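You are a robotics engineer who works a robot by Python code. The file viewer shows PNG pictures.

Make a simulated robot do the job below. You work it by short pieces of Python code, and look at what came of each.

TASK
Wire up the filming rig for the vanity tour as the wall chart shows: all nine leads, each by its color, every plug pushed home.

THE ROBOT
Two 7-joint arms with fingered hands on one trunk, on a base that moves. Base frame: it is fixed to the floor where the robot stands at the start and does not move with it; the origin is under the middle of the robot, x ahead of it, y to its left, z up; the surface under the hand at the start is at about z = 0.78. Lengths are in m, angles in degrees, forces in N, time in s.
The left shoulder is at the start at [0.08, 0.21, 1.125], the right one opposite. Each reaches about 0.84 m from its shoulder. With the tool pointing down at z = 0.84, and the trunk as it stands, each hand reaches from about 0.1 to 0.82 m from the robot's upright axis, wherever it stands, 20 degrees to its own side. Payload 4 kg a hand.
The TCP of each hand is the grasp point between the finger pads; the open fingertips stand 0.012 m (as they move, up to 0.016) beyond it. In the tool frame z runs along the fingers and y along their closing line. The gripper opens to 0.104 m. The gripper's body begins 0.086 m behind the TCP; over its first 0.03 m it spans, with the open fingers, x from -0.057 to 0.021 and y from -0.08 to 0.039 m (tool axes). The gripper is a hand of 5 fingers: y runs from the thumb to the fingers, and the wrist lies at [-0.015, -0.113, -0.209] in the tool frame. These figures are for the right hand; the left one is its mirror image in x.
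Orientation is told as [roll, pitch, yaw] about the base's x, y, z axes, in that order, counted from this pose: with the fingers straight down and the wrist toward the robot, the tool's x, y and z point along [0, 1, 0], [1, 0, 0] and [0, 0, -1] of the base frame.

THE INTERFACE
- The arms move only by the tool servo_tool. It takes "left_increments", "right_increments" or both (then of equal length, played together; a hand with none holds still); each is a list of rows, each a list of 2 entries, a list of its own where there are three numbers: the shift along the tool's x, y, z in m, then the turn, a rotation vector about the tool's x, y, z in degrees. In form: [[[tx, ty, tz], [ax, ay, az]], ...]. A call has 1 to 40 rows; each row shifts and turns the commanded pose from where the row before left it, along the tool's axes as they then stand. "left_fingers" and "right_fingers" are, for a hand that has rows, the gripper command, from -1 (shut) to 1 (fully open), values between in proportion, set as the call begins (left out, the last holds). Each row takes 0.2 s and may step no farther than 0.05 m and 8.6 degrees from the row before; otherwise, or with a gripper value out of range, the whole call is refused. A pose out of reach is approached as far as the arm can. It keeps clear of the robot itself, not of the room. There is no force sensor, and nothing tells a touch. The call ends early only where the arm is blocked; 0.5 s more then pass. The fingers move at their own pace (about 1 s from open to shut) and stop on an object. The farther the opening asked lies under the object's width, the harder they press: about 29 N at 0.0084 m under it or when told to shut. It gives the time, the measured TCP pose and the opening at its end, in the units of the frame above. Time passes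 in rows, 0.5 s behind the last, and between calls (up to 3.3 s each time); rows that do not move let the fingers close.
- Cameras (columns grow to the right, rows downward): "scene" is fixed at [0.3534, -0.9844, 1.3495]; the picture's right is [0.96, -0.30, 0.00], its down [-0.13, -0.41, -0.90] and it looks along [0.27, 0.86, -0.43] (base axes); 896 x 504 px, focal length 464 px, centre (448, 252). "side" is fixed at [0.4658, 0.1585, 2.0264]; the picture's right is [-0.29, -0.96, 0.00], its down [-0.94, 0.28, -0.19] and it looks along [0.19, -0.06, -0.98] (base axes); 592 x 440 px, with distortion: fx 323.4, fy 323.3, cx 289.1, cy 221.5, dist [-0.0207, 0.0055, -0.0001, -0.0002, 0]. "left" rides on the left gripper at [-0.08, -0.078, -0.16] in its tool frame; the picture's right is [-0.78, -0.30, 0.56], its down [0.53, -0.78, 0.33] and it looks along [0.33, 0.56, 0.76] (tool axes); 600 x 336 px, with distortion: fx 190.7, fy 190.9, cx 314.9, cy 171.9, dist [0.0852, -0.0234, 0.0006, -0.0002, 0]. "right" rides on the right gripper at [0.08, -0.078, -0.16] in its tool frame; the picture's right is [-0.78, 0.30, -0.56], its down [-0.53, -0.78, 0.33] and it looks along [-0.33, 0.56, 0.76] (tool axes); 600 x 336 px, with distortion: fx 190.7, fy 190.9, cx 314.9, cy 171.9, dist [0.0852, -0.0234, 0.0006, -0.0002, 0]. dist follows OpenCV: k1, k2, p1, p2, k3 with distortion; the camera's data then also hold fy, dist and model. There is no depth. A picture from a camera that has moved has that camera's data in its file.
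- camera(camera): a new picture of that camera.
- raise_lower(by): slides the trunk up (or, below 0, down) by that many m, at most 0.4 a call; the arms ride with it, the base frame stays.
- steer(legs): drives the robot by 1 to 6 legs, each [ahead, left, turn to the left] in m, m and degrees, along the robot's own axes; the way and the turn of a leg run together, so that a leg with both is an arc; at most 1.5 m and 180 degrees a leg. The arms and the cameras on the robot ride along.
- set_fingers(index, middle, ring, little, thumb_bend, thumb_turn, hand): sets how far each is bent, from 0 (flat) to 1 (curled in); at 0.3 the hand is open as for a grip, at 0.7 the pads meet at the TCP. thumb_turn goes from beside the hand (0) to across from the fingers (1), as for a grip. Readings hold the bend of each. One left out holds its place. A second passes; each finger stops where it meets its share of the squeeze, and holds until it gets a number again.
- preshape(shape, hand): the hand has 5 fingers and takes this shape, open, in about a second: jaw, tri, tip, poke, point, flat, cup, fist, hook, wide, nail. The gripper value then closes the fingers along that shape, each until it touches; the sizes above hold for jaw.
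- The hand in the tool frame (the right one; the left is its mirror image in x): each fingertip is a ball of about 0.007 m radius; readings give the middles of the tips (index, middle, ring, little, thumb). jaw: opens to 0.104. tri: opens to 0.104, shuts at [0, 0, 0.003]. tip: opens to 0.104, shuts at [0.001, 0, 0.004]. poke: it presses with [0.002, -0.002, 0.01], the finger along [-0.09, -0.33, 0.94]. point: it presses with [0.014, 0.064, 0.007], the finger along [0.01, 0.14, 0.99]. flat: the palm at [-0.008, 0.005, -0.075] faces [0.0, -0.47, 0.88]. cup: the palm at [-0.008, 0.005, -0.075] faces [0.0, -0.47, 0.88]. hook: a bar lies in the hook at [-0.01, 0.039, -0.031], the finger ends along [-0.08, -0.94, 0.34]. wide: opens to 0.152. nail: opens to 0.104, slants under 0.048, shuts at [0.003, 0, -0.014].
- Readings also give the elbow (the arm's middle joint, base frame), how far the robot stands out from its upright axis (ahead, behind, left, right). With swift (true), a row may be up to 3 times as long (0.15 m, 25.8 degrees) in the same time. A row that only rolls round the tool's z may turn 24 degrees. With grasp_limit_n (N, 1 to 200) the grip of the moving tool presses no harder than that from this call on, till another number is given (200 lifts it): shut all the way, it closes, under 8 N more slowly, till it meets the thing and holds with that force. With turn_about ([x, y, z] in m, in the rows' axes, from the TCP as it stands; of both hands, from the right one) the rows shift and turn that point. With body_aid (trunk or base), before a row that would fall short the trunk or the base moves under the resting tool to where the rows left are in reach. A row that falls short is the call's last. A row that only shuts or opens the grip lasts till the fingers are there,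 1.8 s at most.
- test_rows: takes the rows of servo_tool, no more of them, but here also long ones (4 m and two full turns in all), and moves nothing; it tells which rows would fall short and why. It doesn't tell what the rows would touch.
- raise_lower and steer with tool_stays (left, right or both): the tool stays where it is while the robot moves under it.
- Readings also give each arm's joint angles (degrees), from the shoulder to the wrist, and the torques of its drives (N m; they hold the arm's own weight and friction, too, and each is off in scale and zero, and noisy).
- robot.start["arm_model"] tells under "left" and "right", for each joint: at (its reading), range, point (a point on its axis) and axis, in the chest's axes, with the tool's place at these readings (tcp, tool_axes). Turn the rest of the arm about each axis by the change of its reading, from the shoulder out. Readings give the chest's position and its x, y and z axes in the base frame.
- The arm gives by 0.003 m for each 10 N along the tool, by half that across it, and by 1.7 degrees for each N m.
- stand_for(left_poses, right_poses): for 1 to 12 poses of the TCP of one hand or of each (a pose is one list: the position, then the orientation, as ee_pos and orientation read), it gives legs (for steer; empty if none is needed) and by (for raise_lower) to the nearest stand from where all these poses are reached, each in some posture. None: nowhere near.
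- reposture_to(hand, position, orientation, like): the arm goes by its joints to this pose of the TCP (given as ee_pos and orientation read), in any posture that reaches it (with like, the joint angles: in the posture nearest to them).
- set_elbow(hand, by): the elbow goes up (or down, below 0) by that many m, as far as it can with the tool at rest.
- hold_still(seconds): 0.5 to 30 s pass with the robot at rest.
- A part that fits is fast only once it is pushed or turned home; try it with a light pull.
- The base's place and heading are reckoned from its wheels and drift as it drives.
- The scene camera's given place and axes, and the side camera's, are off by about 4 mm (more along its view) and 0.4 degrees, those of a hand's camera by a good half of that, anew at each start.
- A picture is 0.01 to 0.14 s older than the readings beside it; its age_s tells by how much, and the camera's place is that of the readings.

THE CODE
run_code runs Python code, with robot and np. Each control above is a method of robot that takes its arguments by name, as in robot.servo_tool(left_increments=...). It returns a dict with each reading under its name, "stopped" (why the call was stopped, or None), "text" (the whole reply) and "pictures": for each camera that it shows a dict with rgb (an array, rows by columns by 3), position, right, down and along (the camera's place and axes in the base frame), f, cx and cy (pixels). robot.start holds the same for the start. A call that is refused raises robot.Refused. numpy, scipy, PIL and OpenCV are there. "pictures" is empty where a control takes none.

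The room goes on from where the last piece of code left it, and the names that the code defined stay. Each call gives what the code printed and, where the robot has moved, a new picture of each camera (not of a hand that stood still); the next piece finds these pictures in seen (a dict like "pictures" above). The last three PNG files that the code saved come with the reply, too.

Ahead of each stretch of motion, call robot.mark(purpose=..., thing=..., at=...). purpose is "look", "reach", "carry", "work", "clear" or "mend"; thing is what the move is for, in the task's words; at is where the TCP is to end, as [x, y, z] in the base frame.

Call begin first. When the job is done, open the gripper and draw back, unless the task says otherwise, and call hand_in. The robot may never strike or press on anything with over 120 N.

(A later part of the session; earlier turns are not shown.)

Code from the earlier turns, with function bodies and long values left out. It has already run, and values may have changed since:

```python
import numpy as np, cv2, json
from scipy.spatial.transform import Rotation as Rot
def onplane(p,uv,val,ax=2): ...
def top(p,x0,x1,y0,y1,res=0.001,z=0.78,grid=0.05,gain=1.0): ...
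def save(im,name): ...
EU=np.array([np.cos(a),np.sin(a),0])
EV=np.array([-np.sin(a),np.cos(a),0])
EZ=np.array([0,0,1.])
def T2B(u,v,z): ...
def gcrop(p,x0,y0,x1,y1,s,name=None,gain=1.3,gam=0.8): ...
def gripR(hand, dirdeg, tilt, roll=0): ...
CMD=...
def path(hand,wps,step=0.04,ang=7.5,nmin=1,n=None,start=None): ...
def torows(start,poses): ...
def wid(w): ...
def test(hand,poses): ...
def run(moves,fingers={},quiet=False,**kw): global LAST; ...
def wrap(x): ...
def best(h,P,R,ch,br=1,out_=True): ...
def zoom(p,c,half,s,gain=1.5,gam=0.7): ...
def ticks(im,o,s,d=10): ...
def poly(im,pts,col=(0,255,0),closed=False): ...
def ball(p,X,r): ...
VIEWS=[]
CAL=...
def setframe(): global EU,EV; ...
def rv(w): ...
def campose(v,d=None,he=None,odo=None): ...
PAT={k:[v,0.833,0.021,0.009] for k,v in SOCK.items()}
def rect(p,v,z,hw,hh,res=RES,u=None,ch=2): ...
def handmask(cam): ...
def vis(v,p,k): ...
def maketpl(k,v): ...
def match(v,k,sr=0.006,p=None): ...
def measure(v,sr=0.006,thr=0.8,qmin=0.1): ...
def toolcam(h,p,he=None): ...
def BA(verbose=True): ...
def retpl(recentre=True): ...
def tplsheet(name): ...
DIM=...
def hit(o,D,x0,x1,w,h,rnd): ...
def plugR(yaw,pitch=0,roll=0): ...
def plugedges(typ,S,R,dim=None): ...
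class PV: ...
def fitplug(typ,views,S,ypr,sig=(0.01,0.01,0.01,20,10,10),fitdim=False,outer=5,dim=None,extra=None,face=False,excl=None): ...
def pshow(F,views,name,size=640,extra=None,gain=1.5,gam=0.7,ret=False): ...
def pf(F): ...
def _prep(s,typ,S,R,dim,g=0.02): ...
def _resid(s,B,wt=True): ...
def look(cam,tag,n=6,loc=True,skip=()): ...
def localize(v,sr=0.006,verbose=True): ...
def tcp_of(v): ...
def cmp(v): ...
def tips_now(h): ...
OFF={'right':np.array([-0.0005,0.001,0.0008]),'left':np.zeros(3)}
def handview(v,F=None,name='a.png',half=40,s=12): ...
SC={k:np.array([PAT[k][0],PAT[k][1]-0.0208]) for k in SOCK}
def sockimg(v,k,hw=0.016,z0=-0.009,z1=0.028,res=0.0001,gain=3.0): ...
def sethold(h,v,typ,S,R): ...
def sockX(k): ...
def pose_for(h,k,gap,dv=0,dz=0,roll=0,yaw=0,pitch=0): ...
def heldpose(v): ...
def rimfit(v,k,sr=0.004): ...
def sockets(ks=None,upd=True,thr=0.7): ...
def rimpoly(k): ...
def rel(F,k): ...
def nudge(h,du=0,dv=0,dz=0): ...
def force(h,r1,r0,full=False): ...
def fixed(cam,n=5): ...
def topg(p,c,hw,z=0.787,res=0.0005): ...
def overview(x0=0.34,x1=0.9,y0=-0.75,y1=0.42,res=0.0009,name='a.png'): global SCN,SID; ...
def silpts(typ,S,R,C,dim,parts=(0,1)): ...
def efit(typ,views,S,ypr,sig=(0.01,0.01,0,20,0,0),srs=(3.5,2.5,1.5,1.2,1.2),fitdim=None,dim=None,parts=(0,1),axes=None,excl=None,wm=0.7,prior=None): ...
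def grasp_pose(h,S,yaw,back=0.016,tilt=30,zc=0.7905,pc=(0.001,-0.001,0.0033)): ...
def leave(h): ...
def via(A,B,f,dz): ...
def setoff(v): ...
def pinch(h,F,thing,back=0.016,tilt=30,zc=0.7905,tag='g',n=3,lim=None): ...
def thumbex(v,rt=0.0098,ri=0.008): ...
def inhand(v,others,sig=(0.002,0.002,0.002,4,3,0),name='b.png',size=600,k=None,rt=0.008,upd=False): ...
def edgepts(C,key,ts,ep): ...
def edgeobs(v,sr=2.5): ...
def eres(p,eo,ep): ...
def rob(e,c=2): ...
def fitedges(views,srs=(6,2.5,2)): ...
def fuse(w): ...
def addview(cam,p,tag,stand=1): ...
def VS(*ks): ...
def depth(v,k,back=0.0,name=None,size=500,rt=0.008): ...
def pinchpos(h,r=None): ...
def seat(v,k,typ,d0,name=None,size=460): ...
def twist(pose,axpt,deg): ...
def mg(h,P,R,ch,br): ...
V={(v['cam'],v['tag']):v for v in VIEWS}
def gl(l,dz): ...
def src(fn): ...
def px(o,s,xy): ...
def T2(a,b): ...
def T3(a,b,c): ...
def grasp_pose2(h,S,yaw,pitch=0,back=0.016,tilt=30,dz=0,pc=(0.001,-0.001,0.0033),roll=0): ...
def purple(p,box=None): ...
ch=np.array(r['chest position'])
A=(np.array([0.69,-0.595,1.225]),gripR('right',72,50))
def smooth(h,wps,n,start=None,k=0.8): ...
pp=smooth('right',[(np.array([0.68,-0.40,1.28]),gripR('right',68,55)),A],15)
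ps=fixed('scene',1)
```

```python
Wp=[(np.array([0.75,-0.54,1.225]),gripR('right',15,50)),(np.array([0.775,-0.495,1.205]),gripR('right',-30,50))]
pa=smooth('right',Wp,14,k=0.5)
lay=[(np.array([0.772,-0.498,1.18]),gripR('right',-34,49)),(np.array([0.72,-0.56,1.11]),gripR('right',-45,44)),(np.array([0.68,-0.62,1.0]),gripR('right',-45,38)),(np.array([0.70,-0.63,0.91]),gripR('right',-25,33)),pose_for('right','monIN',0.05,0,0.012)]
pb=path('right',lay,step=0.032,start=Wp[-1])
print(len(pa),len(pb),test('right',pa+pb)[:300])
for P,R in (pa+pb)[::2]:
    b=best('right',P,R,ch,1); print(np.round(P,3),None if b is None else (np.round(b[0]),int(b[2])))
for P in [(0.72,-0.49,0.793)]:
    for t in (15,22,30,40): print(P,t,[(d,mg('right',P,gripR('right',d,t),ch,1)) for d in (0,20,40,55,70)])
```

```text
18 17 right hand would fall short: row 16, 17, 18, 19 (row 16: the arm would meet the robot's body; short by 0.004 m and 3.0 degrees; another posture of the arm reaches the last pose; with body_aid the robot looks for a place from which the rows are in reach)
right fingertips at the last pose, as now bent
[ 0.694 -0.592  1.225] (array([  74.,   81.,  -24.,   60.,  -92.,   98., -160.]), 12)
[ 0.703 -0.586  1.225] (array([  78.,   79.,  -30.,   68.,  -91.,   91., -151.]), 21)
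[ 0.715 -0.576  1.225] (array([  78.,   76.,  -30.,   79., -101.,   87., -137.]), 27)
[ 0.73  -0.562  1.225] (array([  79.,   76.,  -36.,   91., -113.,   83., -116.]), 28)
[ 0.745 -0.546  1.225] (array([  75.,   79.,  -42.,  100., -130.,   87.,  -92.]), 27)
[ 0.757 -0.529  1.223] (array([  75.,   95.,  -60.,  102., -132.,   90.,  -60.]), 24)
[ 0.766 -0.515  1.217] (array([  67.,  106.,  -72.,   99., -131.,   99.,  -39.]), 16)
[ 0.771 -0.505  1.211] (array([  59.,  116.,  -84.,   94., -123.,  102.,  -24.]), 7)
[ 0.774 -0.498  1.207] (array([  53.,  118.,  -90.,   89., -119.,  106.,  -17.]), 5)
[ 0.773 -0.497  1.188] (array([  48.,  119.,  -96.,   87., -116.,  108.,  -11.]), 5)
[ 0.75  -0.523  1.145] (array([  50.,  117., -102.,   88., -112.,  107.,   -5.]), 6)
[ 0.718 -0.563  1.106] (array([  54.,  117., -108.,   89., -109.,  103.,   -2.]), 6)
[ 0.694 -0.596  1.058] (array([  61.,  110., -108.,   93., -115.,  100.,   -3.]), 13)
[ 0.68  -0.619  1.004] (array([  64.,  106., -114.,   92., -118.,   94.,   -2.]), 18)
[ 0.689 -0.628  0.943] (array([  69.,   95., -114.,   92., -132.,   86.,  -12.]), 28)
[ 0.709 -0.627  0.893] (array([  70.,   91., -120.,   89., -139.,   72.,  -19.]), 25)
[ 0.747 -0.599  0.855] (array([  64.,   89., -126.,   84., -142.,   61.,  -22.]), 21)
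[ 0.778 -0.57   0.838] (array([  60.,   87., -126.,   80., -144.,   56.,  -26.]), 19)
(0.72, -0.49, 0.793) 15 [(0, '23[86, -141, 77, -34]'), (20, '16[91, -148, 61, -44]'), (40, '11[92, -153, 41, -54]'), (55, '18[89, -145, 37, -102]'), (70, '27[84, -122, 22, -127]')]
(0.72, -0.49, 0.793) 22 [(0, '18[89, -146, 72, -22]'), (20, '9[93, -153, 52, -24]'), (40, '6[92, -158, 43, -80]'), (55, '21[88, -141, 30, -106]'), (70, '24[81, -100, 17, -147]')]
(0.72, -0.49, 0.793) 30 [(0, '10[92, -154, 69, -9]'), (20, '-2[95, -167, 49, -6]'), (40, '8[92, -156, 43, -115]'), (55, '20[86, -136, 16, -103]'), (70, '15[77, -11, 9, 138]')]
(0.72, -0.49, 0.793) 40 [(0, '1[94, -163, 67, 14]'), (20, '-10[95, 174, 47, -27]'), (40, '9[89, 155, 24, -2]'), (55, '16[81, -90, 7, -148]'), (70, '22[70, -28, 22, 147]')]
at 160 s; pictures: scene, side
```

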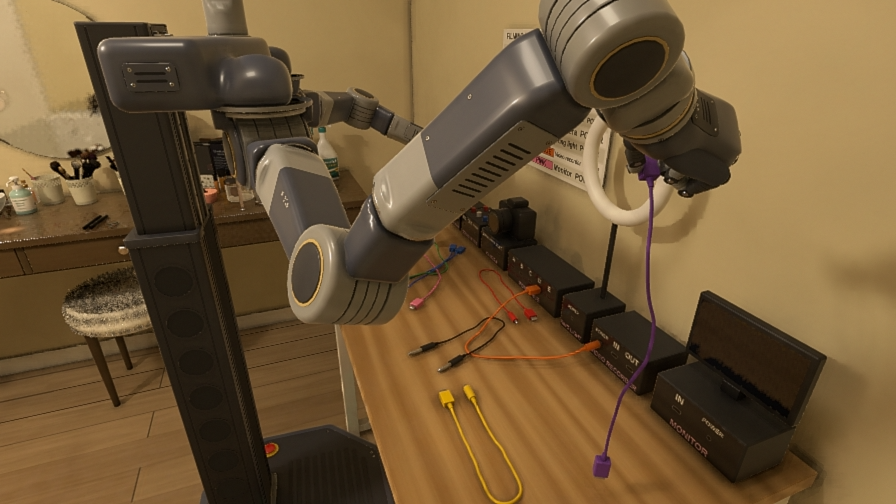

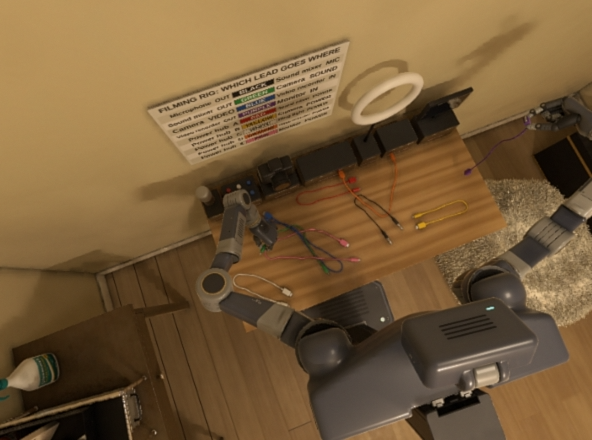

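```python
Wp=[(np.array([0.745,-0.55,1.225]),gripR('right',25,50)),(np.array([0.772,-0.505,1.205]),gripR('right',-12,50))]
pa=smooth('right',Wp,12,k=0.4)
lay=[(np.array([0.772,-0.507,1.182]),gripR('right',-17,49)),(np.array([0.735,-0.57,1.11]),gripR('right',-30,44)),(np.array([0.692,-0.625,1.0]),gripR('right',-36,38)),(np.array([0.70,-0.64,0.91]),gripR('right',-25,33)),pose_for('right','monIN',0.05,0,0.012)]
pb=path('right',lay,step=0.032,start=Wp[-1])
mid=[Wp[-1][0]+[0,0,-0.008],gripR('right',-14,50)]
allp=pa+[(Wp[-1][0]+[0,0,-0.007*k],gripR('right',-12-1.5*k,50)) for k in (1,2,3)]+pb[1:]
t=test('right',allp); print(len(allp),t[:300])
if t.startswith('every'):
    r=run({'right':allp})
    V['rp2a']=v=look('right','p2a',6); cmp(v)
    ps=fixed('scene',4); pd=fixed('side',4)
    save(np.vstack([top(p,0.5,0.9,-0.75,-0.3,0.0006,z=0.787,gain=1.35) for p in (pd,ps)]),'a.png')
    gcrop(campose(v),150,60,520,336,3.4,'b.png',gain=1.8)
```

```text
33 every row is in reach
right fingertips at the last pose, as now bent (base frame): [[0.78, -0.582, 0.835], [0.74, -0.568, 0.885], [0.723, -0.567, 0.883], [0.71, -0.565, 0.881], [0.779, -0.555, 0.836]]
right t 170.6 stop None pos [ 0.7775 -0.569   0.8382] err mm [-0.7  1.   0.3] rot err [-0.12  0.16 -0.08] w 0.0113
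   q [63.9, 80.2, -118.2, 80.5, -149.8, 60.7, -32.5] elbow [0.4176, -0.5651, 1.1587] chest [0.2244, -0.0828, 1.1998] tips [0.0016, 0.0111, 0.0036] [0.002, -0.0154, 0.0029]
loc right p2a ['monIN'] rms 0.01 d [-0.2 -0.5  0.1] [-0.02  0.   -0.01] sd [0.54 0.49 0.86]
vision-cmd [-0.6  0.9 -0.4] [-0.16  0.15 -0.09] read-cmd [-0.7  1.   0.3] cam-cmd [-0.4  1.5 -0.5] fk-cmd [-2.7  0.9  2.1]
at 171 s; pictures: scene, right, side, a.png, b.png
```

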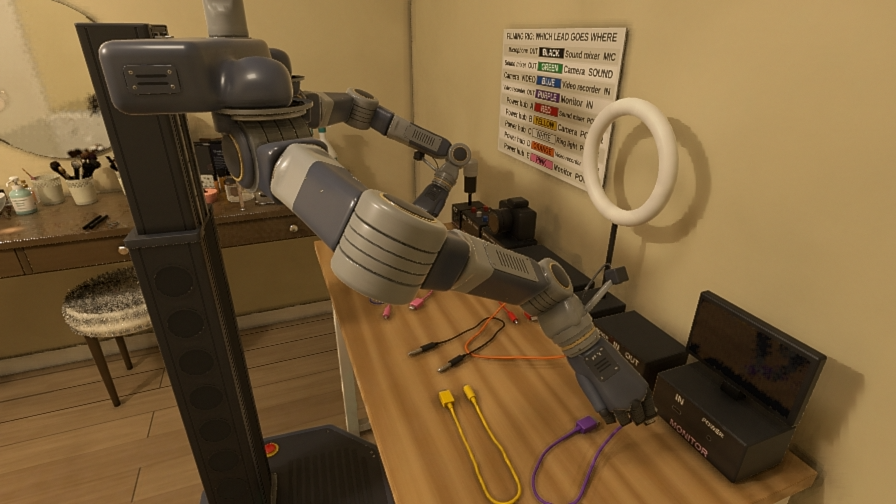

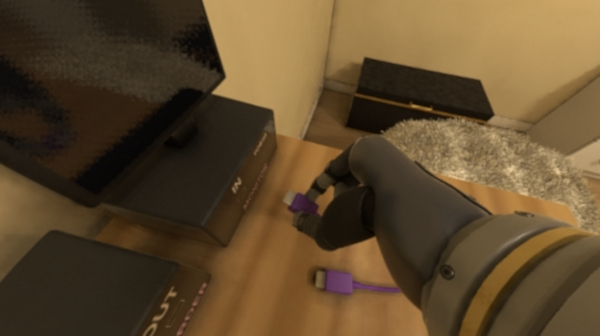

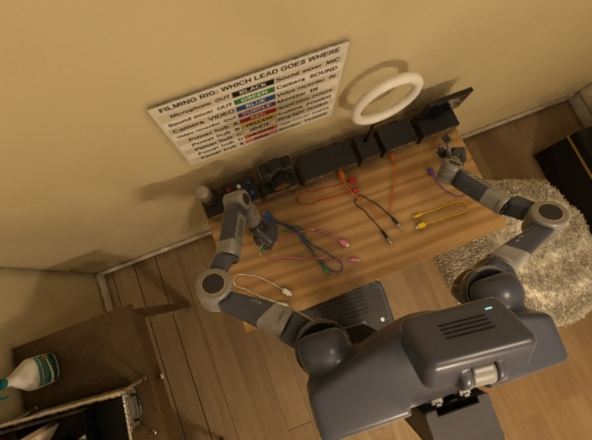

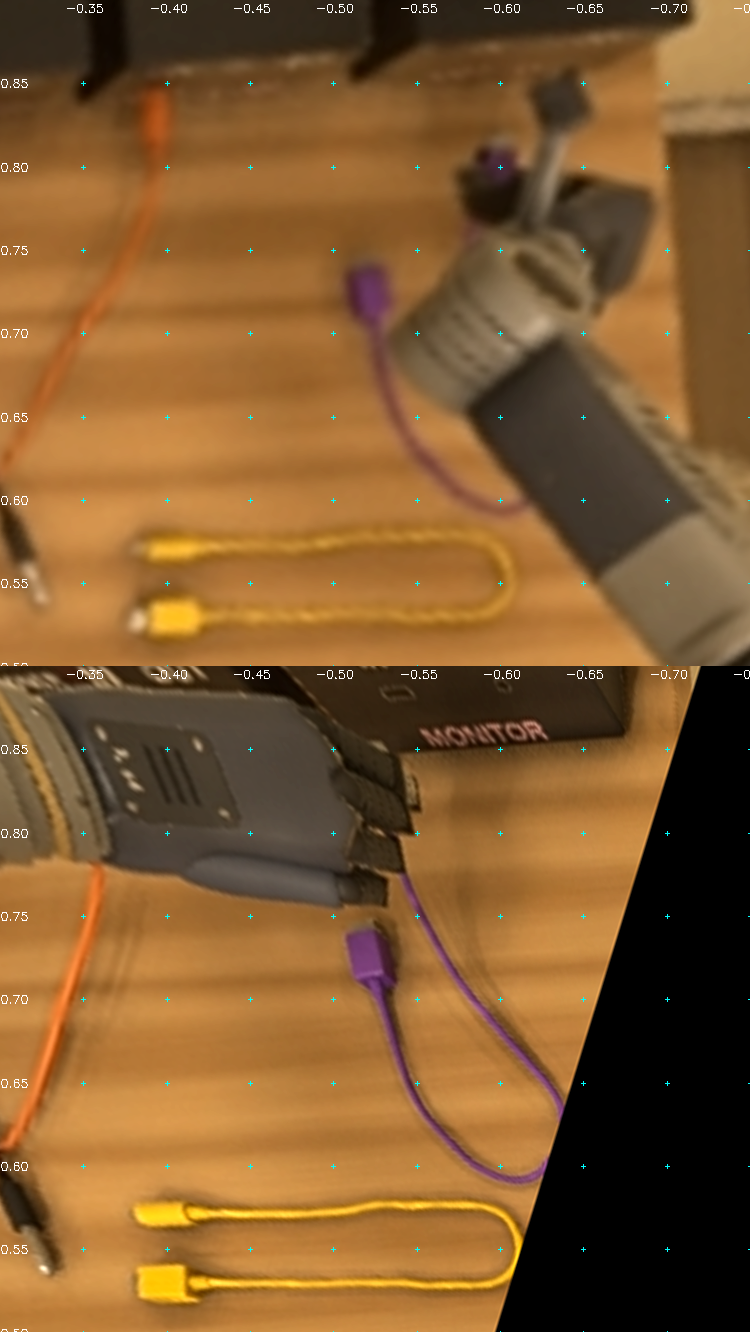

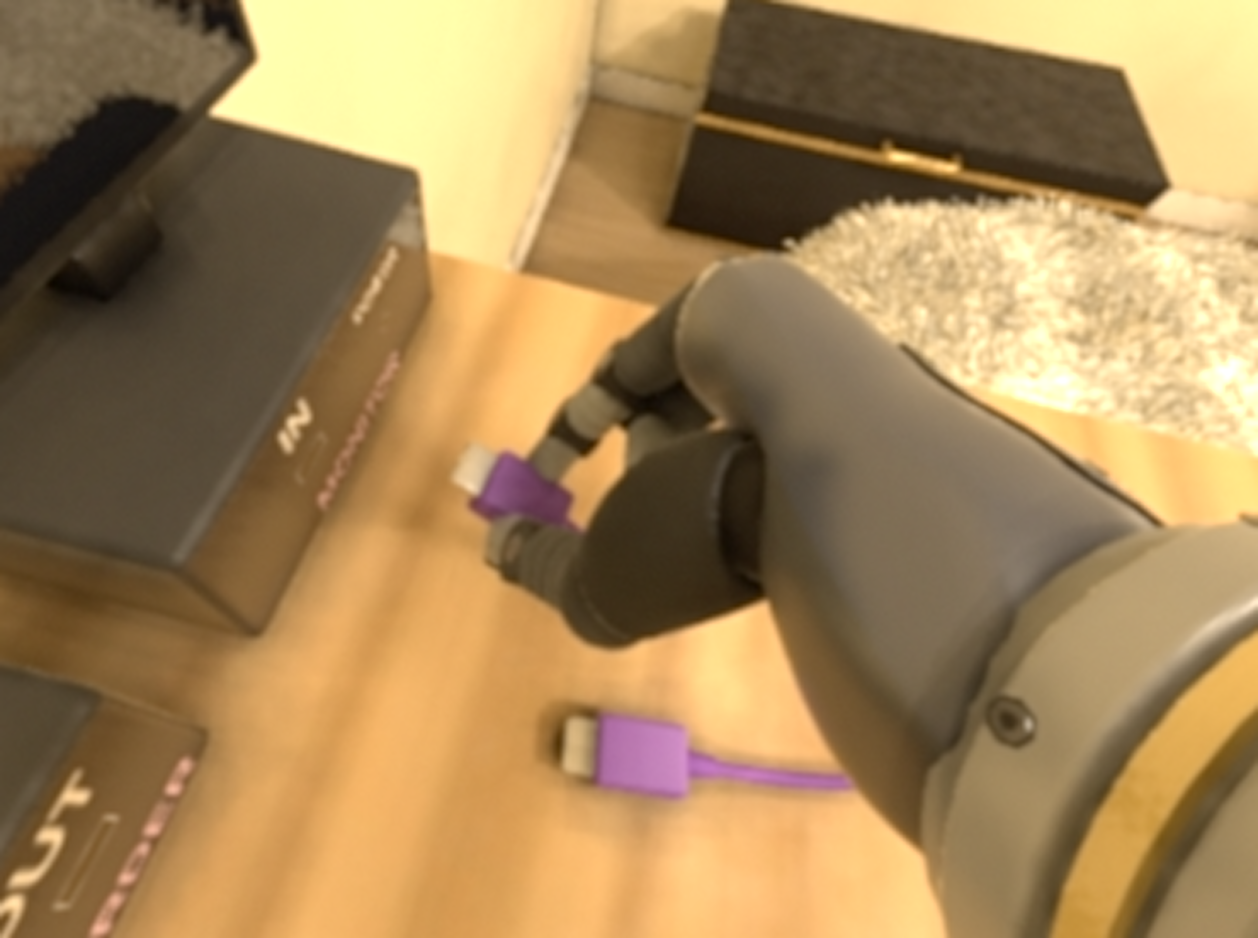

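```python
H=heldpose(v); handview(v,H,'a.png',half=28,s=14)
pshow(H,[('s',ps),('d',pd)],'b.png',500,gain=2.0)
old=[x for x in VIEWS if x['cam']=='right']; print([x['tag'] for x in old])
save(np.hstack([gcrop(campose(x),275,175,335,230,8,gain=1.7) for x in (old[-3],old[-2],old[-1])]),'c.png')
```

```text
['P0', 'P1', 'P2', 'hov1', 'down1', 'grip1', 'D20', 'hov2', 'grip2', 'nail0', 'nail1', 'nail2', 'nail3', 'nail4', 'rp70', 'rp3', 'rpin', 'rpin2', 'rpw', 'rpw2', 'rpb1', 'rpb2', 'rpo', 'rpn0', 'rpn1', 'rpn2', 'rpt1', 'rpt2', 'aft2', 'hov3', 'down3', 'grip3', 'hang', 'p2a']
at 171 s; pictures: a.png, b.png, c.png
```

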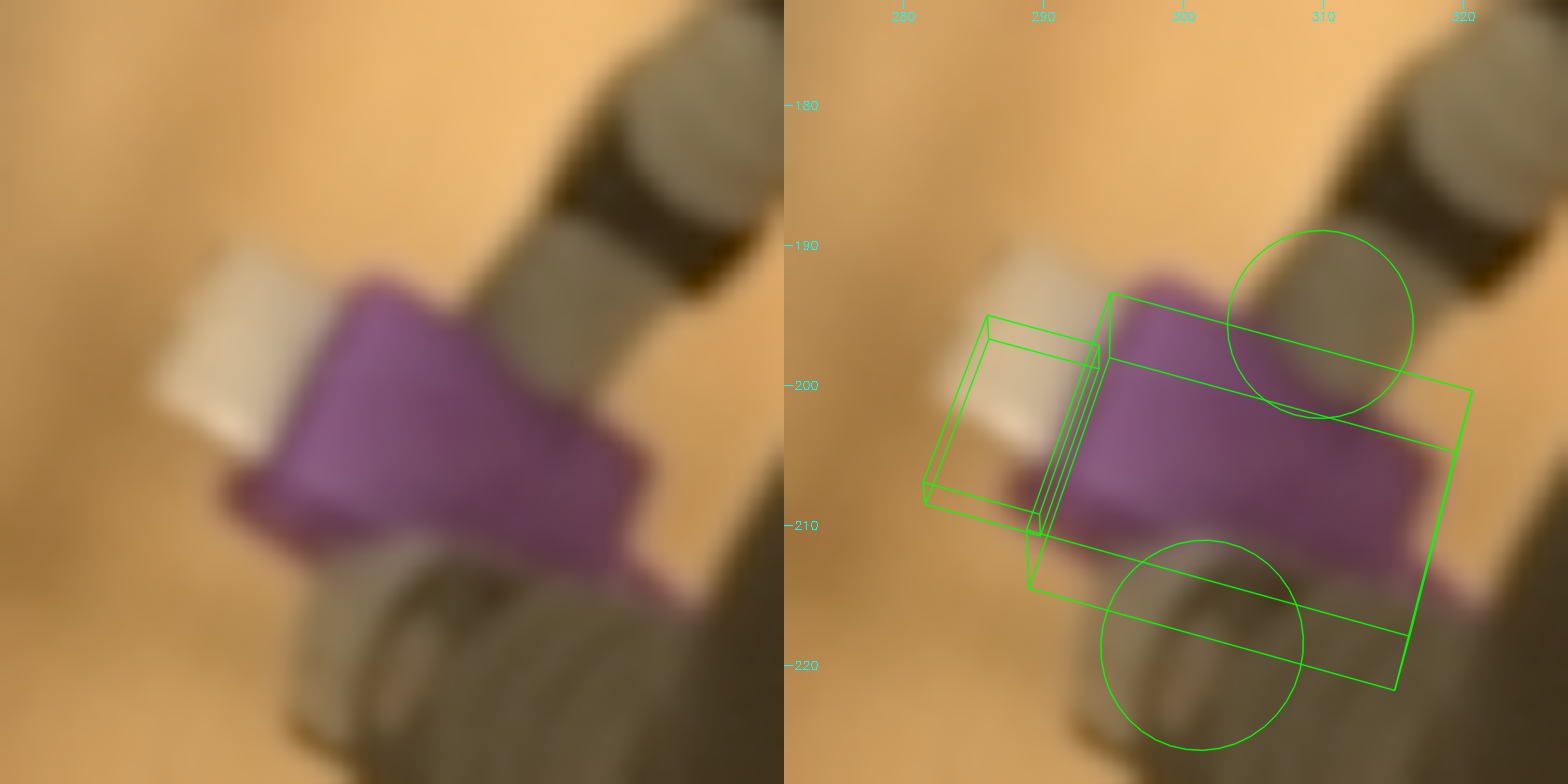

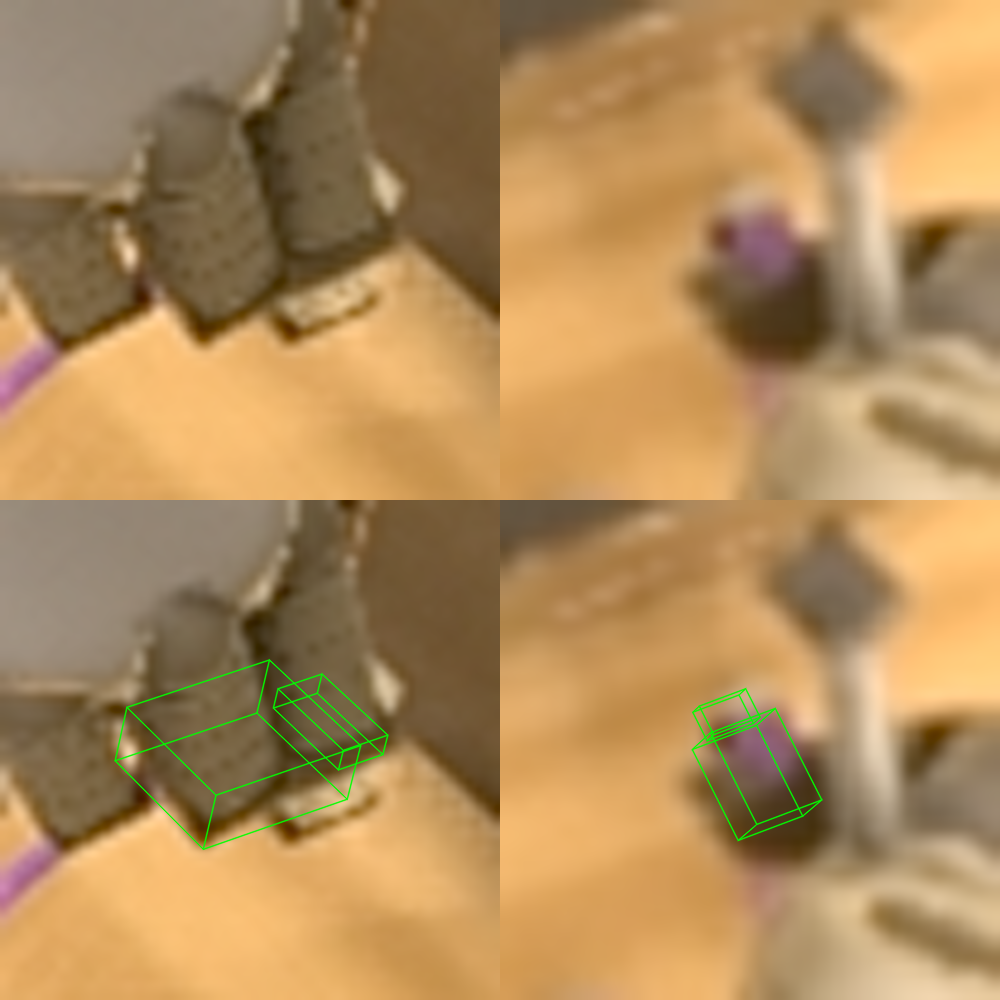

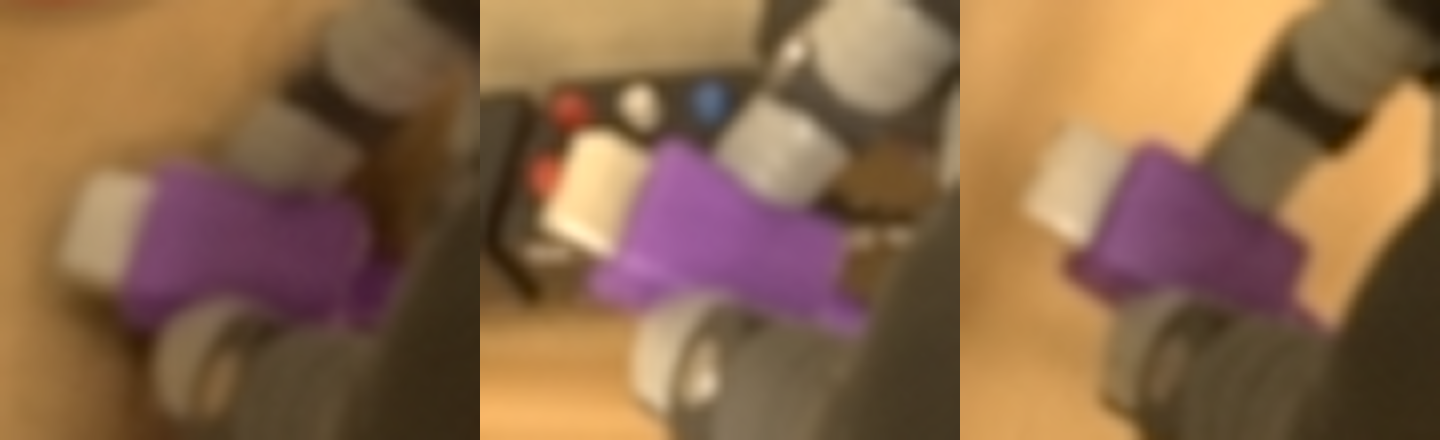

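```python
def fitheld(v,others,ypr0=(0,0,0),dS=(0,0,0),back=0.016,sig=(0.002,0.002,0.002,6,8,6),srs=(2.5,1.5,1.2,1.2),rt=0.008,ri=0.0075):
    H=heldpose(v); h=v['cam']; e=Rot.from_matrix(H['R']).as_euler('ZYX',degrees=True); ypr=np.array([e[0],-e[1],e[2]])+ypr0
    c=H['S']-back*H['R'][:,0]; S=c+back*plugR(*ypr)[:,0]+T2B(*dS)*1e-3
    tx=thumbex(v,rt); tc=toolcam(h,v['raw']); ip=np.array(v['read'][h+'_fingertips'][0]); b=ball(tc,ip,ri); cc=b.mean(0); rr=np.linalg.norm(b-cc,axis=1).mean()
    ex=lambda uv,X: tx(uv,X)|((np.linalg.norm(uv-cc,axis=1)<rr) if ri>0 else False)
    vs=[(h,campose(v))]+others
    F=efit(H['typ'],vs,S,ypr,sig=sig,srs=srs,axes=[EU,EV,EZ],excl={h:ex}); return F,vs
res=[]
for p0 in (15,22,29,36):
    for r0 in (-8,4):
        F,vs=fitheld(v,[],(0,p0,r0)); pf(F); res.append(F)
F=min(res,key=lambda f:f['sc']); pshow(F,vs+[('d',pd),('s',ps)],'a.png',480,gain=1.9)
```

```text
hdmi S [ 0.7961 -0.5685  0.8358] ypr [-3.8 23.2 -7.4] dim [28.  19.5 11.   8.8 14.   4. ] sd [0.42 0.81 1.68] [2.8 5.2 3.9] 0.28
hdmi S [ 0.7962 -0.569   0.8353] ypr [-5.  24.2  3.7] dim [28.  19.5 11.   8.8 14.   4. ] sd [0.4  0.72 1.56] [2.6 4.9 5.3] 0.24
hdmi S [ 0.7956 -0.568   0.8372] ypr [-2.2 27.7 -8.1] dim [28.  19.5 11.   8.8 14.   4. ] sd [0.42 0.8  1.67] [2.9 4.9 3.8] 0.34
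hdmi S [ 0.7958 -0.5685  0.8368] ypr [-3.7 28.1  3. ] dim [28.  19.5 11.   8.8 14.   4. ] sd [0.4  0.72 1.59] [2.6 4.6 5.1] 0.24
hdmi S [ 0.7951 -0.5674  0.8387] ypr [-0.9 31.  -8.9] dim [28.  19.5 11.   8.8 14.   4. ] sd [0.44 0.8  1.68] [3.  4.8 3.8] 0.36
hdmi S [ 0.7953 -0.5679  0.8382] ypr [-2.4 31.6  1.5] dim [28.  19.5 11.   8.8 14.   4. ] sd [0.41 0.73 1.61] [2.8 4.6 4.8] 0.25
hdmi S [ 0.7947 -0.5669  0.8399] ypr [ 0.6 34.9 -9.8] dim [28.  19.5 11.   8.8 14.   4. ] sd [0.45 0.79 1.67] [3.2 4.7 3.7] 0.32
hdmi S [ 0.7948 -0.5673  0.8397] ypr [-0.9 35.2  1.6] dim [28.  19.5 11.   8.8 14.   4. ] sd [0.43 0.72 1.6 ] [3.  4.5 4.7] 0.28
at 171 s; pictures: a.png
```

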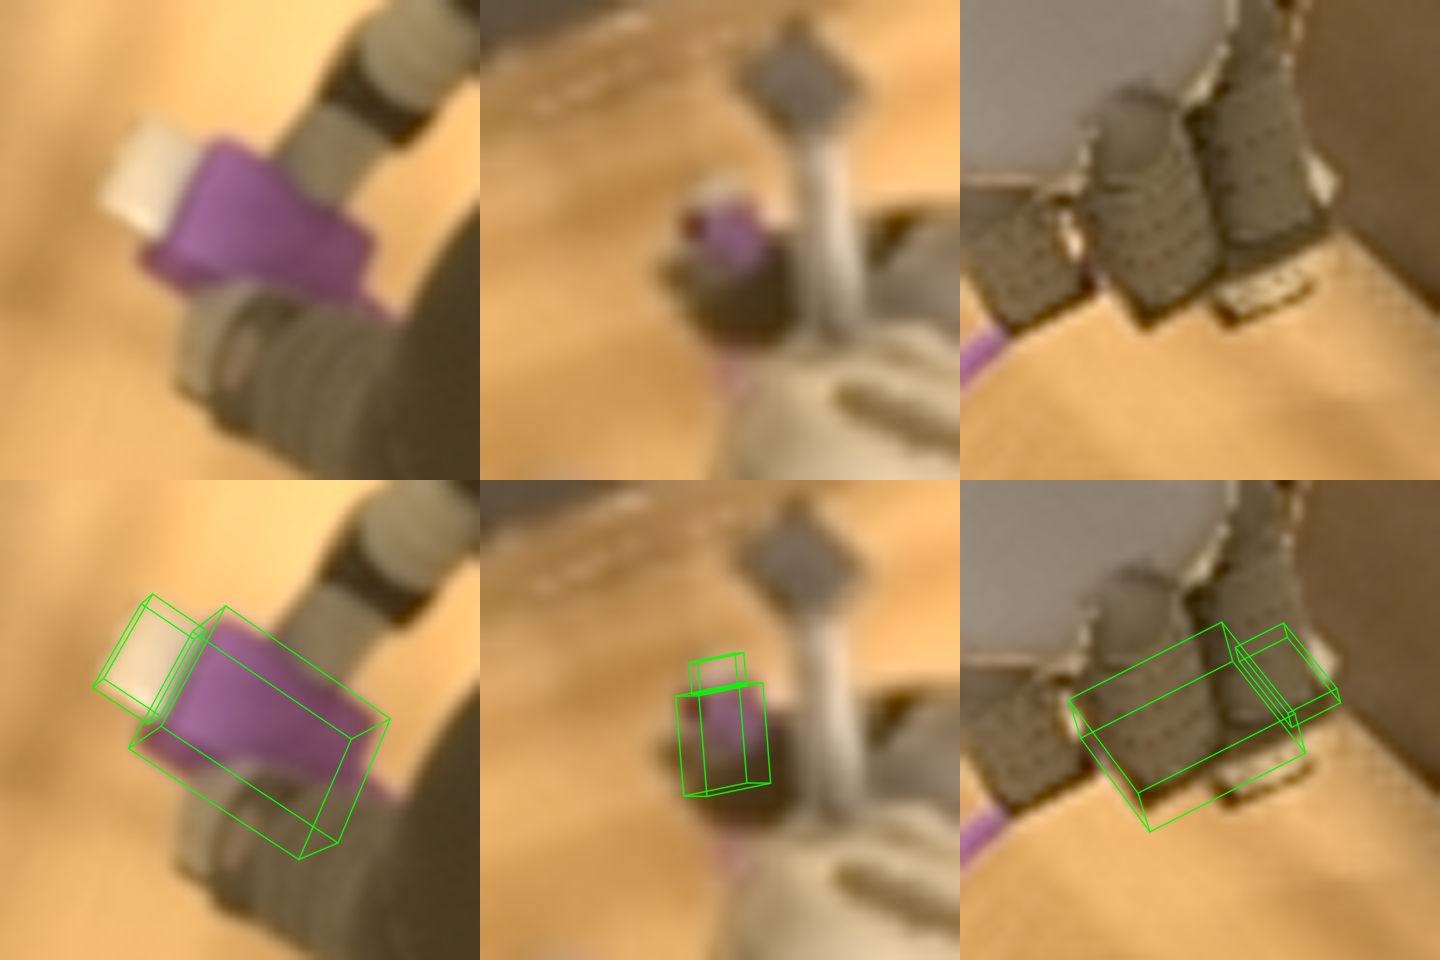

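```python
setoff(v)
P,R=CMD['right']; c=P+OFF['right']+R@np.array([0.001,-0.001,0.0033]); yaw=CAL['ang']
S_=c+0.016*EU
G=grasp_pose('right',S_,yaw,0.016,30,0.7900)
robot.mark(purpose='mend',thing='purple lead',at=G[0].tolist())
r=run({'right':path('right',[(G[0]+[0,0,0.016],G[1]),G],n=5)},quiet=True)
v0=look('right','p2dn',4)
r=run({'right':[G]},{'right':wid(0.027)})
V['rp2o']=v=look('right','p2o',6); cmp(v)
vs=[('right',campose(v))]
F=efit('hdmi',vs,np.r_[S_[:2],0.7866],[yaw,0,0],sig=(0.005,0.003,0,10,0,0),excl={'right':thumbex(v,0.008)}); pf(F)
save(np.hstack([gcrop(campose(x),275,175,335,230,9,gain=1.7) for x in (v0,v)]),'b.png')
handview(v,F,'a.png',half=30,s=12)
```

```text
loc right p2dn ['monIN'] rms 0.01 d [-0.9 -0.2 -0.5] [ 0.    0.03 -0.02] sd [0.59 0.5  0.78]
right t 173.9 stop None pos [ 0.7769 -0.5704  0.7937] err mm [-1.4 -0.3  1. ] rot err [-0.32  0.28 -0.22] w 0.0273
   q [63.3, 75.2, -121.5, 75.1, -155.1, 54.5, -31.4] elbow [0.4167, -0.56, 1.1331] chest [0.2244, -0.0828, 1.1998] tips [0.0, 0.02, 0.0038] [0.0004, -0.0222, 0.0036]
loc right p2o ['monIN'] rms 0.01 d [-0.   0.3 -0.2] [0.01 0.   0.01] sd [0.59 0.5  0.77]
vision-cmd [-1.7  0.1  0.2] [-0.27  0.33 -0.29] read-cmd [-1.4 -0.3  1. ] cam-cmd [-1.7 -0.3  0.5] fk-cmd [-3.2  0.4  2.5]
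hdmi S [ 0.7906 -0.5622  0.7866] ypr [20.5  0.   0. ] dim [28.  19.5 11.   8.8 14.   4. ] sd [0.17 0.25 0.  ] [1. 0. 0.] 0.2
at 174 s; pictures: scene, right, side, b.png, a.png
```

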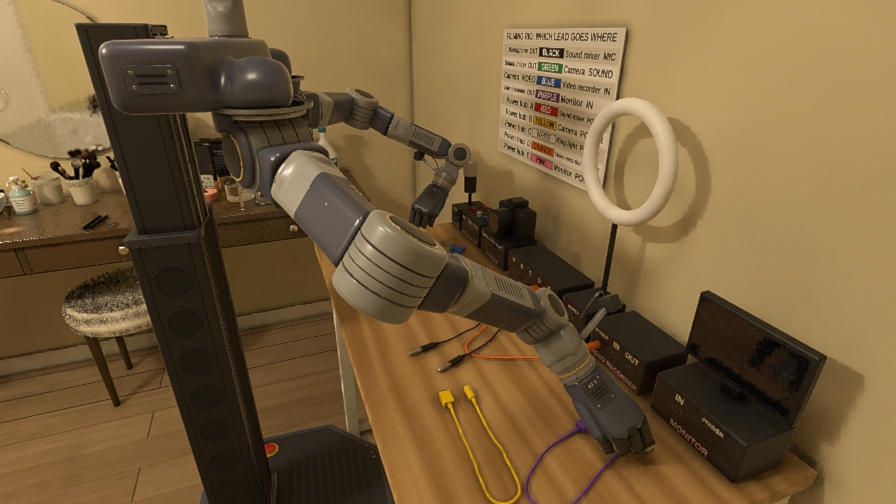

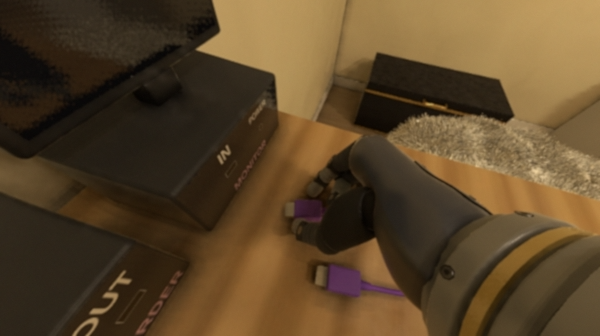

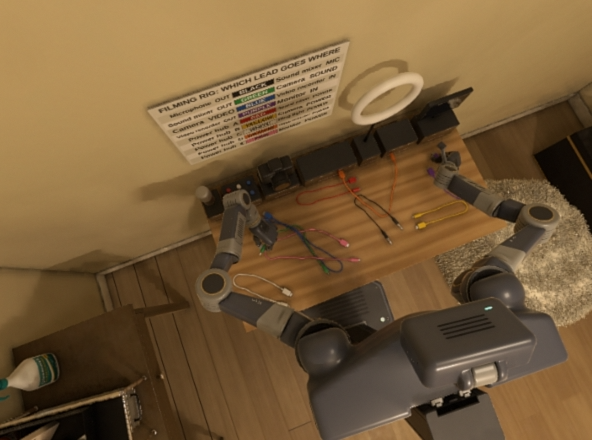

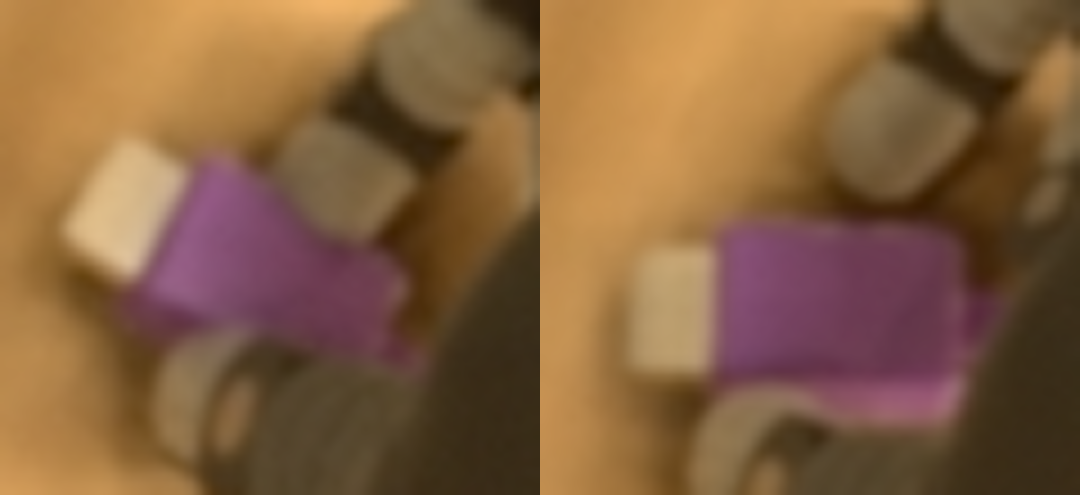

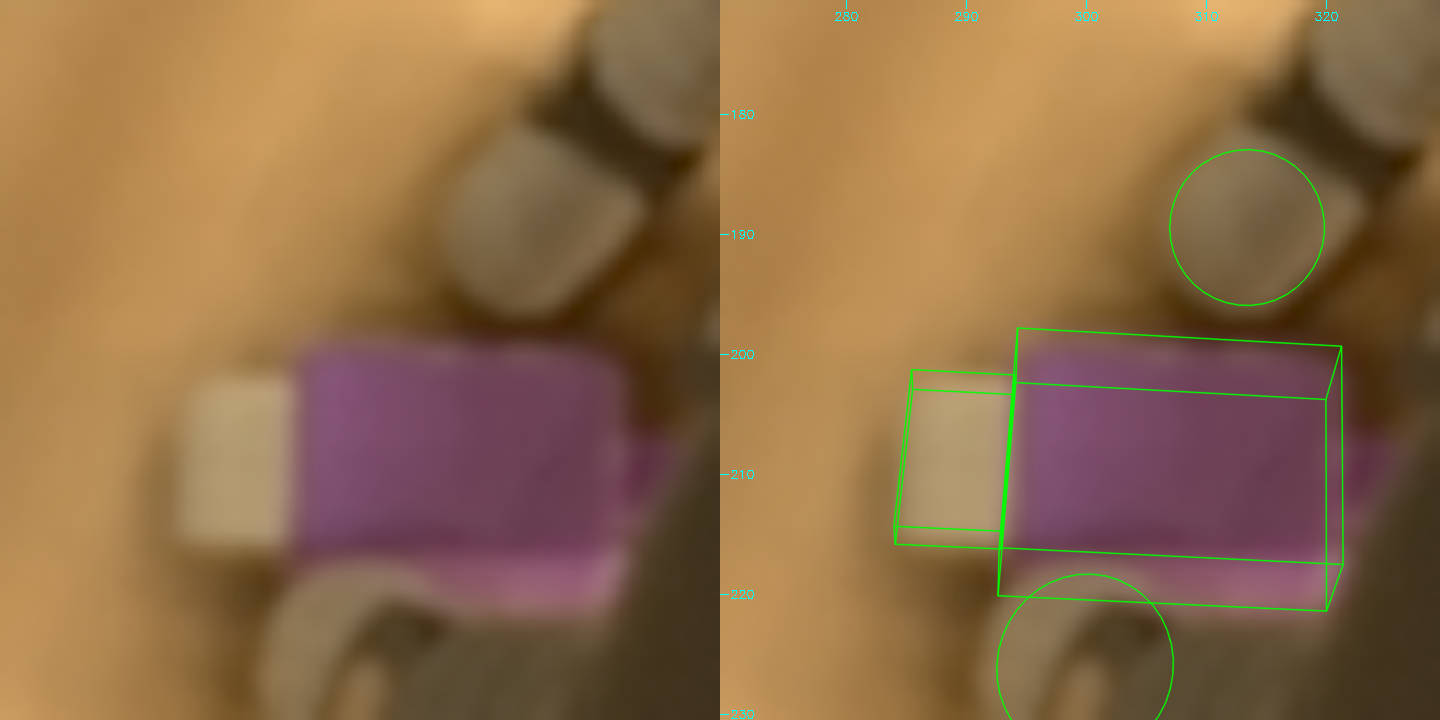

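```python
ps=fixed('scene',6); pd=fixed('side',6)
va=V['rp2a']
S1=onplane(campose(va),(326,278.5),0.7866) if False else np.array([0.737,-0.519,0.7866])
F1=efit('hdmi',[('right',campose(va))],S1,[8,0,0],sig=(0.005,0.005,0,10,0,0),fitdim=[0.001,0.001,0.001,0.001,0.001,0]); pf(F1)
F1b=efit('hdmi',[('right',campose(v))],F1['S'],F1['ypr'],sig=(0.005,0.005,0,10,0,0),fitdim=[0.001,0.001,0.001,0.001,0.001,0]); pf(F1b)
save(np.hstack([pshow(F1,[('right',campose(va))],None,480,ret=True),pshow(F1b,[('right',campose(v))],None,480,ret=True)]),'a.png')
F=efit('hdmi',vs,F['S'],F['ypr'],sig=(0.005,0.003,0,10,0,0),fitdim=[0.001,0.001,0.001,0.001,0.001,0],srs=(2,1.5,1.2),excl={'right':thumbex(v,0.008)}); pf(F)
for x in (va,v0,v): print(x['tag'],{k:rimfit(x,k) for k in ('monIN','recOUT')})
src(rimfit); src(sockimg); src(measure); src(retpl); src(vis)
print(PAT.keys())
```

```text
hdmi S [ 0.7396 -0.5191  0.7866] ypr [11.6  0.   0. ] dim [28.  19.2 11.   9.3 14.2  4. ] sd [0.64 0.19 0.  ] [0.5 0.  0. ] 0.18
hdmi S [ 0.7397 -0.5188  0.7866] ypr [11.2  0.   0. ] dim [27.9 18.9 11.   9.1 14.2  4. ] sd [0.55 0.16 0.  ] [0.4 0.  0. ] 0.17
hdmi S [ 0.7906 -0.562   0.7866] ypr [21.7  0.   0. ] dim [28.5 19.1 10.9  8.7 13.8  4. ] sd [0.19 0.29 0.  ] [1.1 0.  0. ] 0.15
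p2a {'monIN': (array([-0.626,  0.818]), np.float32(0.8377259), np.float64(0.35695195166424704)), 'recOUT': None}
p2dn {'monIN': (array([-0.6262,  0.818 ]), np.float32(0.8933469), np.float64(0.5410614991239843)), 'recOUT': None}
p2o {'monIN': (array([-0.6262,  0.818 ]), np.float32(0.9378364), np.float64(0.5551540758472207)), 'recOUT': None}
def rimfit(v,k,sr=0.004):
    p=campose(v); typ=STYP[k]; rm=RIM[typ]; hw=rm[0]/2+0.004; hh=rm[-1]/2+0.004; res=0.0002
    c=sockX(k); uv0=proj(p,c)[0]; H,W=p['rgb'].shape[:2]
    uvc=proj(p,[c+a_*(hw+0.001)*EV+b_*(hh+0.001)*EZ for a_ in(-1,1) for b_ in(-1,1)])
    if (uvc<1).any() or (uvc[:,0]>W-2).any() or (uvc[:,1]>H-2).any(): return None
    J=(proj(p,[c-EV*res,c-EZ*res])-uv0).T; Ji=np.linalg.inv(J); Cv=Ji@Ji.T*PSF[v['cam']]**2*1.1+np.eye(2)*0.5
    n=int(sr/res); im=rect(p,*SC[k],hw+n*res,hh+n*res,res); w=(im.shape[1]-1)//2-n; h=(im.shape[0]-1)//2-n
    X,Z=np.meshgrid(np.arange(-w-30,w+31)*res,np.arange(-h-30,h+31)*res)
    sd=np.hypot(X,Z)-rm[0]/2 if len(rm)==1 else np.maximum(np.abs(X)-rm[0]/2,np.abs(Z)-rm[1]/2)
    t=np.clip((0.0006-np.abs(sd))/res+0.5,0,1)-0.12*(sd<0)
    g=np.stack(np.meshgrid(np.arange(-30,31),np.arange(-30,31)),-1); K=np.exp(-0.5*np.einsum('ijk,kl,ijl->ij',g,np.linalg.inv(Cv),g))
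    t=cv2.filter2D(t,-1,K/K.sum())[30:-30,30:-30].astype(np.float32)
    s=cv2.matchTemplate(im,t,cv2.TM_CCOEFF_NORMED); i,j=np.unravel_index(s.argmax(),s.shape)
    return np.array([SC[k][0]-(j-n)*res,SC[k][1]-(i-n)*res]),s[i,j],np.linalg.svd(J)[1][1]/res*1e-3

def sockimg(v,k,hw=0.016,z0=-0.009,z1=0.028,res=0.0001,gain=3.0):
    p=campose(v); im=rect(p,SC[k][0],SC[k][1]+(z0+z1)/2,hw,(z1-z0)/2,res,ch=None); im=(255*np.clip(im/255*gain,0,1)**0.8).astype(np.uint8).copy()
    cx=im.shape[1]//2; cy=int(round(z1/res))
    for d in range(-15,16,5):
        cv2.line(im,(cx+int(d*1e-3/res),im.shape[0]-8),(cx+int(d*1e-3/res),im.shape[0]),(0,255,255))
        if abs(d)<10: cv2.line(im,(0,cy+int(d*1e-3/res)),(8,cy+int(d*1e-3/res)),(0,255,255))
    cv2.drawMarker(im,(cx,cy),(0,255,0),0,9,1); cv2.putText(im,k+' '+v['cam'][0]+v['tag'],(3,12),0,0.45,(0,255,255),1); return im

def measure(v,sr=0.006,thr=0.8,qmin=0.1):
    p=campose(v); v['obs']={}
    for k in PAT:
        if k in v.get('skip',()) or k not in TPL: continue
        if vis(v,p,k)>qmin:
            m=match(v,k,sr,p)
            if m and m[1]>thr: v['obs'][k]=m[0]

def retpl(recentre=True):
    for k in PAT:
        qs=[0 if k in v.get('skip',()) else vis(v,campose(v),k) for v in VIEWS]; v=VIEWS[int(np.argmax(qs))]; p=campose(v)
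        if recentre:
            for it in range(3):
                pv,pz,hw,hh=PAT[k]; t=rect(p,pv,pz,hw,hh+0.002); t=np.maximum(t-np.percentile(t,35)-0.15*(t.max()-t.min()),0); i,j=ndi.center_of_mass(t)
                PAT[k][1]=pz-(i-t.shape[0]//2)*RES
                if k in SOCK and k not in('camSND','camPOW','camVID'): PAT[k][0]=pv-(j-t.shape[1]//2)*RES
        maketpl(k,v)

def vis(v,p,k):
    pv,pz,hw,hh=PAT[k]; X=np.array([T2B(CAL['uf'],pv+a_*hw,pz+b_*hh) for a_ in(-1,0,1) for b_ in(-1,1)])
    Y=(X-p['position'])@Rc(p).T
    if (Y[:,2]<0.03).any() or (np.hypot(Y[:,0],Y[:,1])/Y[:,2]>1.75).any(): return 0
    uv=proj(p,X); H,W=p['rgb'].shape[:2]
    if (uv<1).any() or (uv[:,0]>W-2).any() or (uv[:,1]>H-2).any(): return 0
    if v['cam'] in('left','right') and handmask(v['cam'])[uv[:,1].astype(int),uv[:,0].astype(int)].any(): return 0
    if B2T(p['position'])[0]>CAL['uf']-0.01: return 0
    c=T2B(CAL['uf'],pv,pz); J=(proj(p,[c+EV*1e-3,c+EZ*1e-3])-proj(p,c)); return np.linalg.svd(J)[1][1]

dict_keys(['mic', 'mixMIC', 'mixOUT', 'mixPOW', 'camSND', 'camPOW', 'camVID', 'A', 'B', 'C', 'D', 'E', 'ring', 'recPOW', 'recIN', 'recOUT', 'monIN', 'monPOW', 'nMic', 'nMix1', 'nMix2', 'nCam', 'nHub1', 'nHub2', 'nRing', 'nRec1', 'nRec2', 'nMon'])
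at 174 s; pictures: a.png
```

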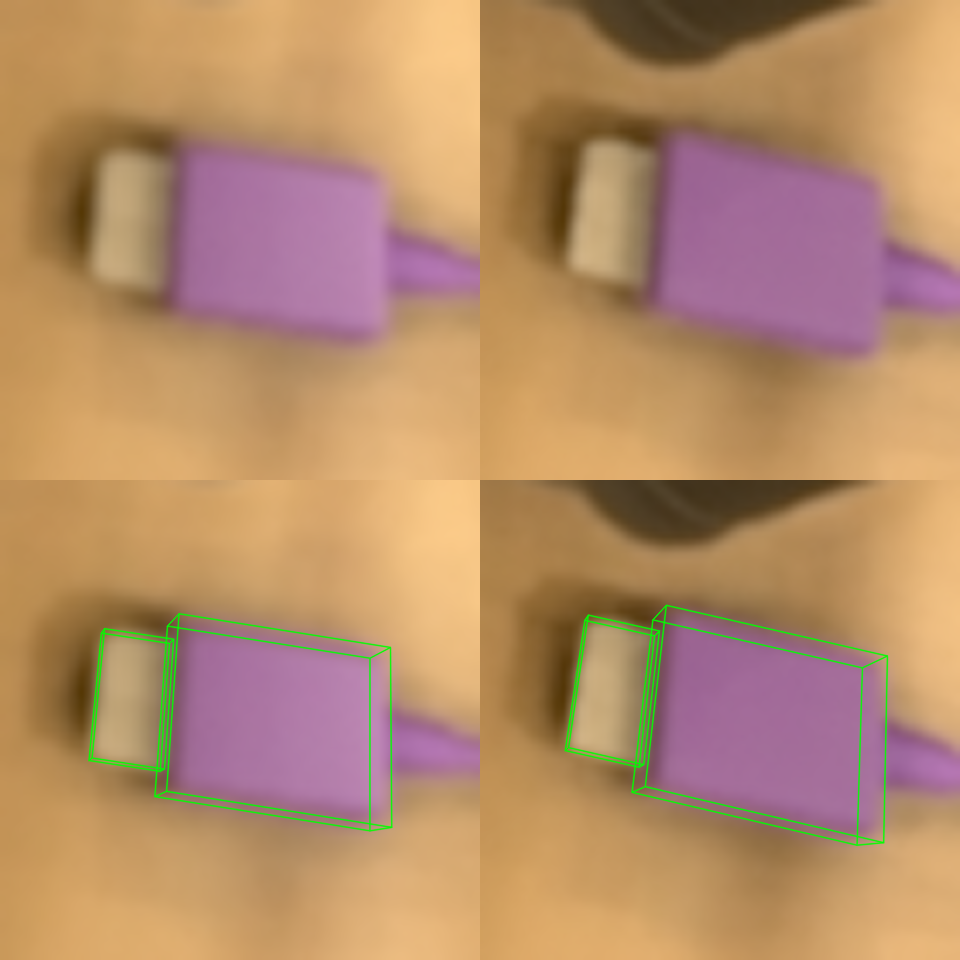

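```python
DIM['hdmi']=[0.028,0.0191,0.011,0.009,0.0141,0.004]; SC['monIN']=np.array([-0.6261,0.8184])
def gpose(h,F,hdir=None,tilt=30,back=0.016,zc=0.7895,roll=0,pc=(0.001,-0.001,0.0033)):
    yaw=F['ypr'][0]; R=gripR(h,yaw if hdir is None else hdir,tilt,roll); c=F['S']-back*F['R'][:,0]
    if zc is not None: c[2]=zc
    pc=np.array(pc)*([1,1,1] if h=='right' else [-1,1,1]); return c-R@pc-OFF[h],R
setoff(v)
G=gpose('right',F,16,30,0.015,0.7893); print(G[0]-CMD['right'][0])
pp=path('right',[G],n=2); print(test('right',pp)[:50])
robot.mark(purpose='reach',thing='purple lead',at=G[0].tolist())
r=run({'right':pp},quiet=True)
r=run({'right':[G]*3},{'right':-1})
V['rp2g']=v=look('right','p2g',6); cmp(v)
vs=[('right',campose(v))]
F2=efit('hdmi',vs,F['S'],F['ypr'],sig=(0.003,0.003,0,8,0,0),srs=(2.5,1.5,1.2,1.2),excl={'right':thumbex(v,0.008)}); pf(F2)
handview(v,F2,'a.png',half=30,s=12)
```

```text
[-0.0021  0.0008 -0.0013]
every row is in reach
right fingertips at the last
right t 176.4 stop None pos [ 0.7752 -0.5683  0.7915] err mm [-1.   1.   0.1] rot err [-0.25  0.14 -0.1 ] w 0.0205
   q [67.6, 77.0, -124.7, 76.2, -158.5, 42.1, -36.7] elbow [0.3999, -0.5691, 1.1411] chest [0.2243, -0.0828, 1.1998] tips [0.0047, 0.0139, 0.003] [-0.0029, -0.0129, 0.001]
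loc right p2g ['recOUT', 'monIN', 'monPOW', 'nMon'] rms 0.06 d [-0.5 -0.4  1.2] [ 0.05  0.03 -0.09] sd [0.25 0.3  0.23]
vision-cmd [-1.5  0.8  1. ] [-0.15  0.13 -0.23] read-cmd [-1.   1.   0.1] cam-cmd [-0.9  1.1 -0.2] fk-cmd [-3.4  0.4  1.9]
hdmi S [ 0.7908 -0.5627  0.7866] ypr [19.7  0.   0. ] dim [28.  19.1 11.   9.  14.1  4. ] sd [0.27 0.41 0.  ] [1.7 0.  0. ] 0.35
at 177 s; pictures: scene, right, side, a.png
```

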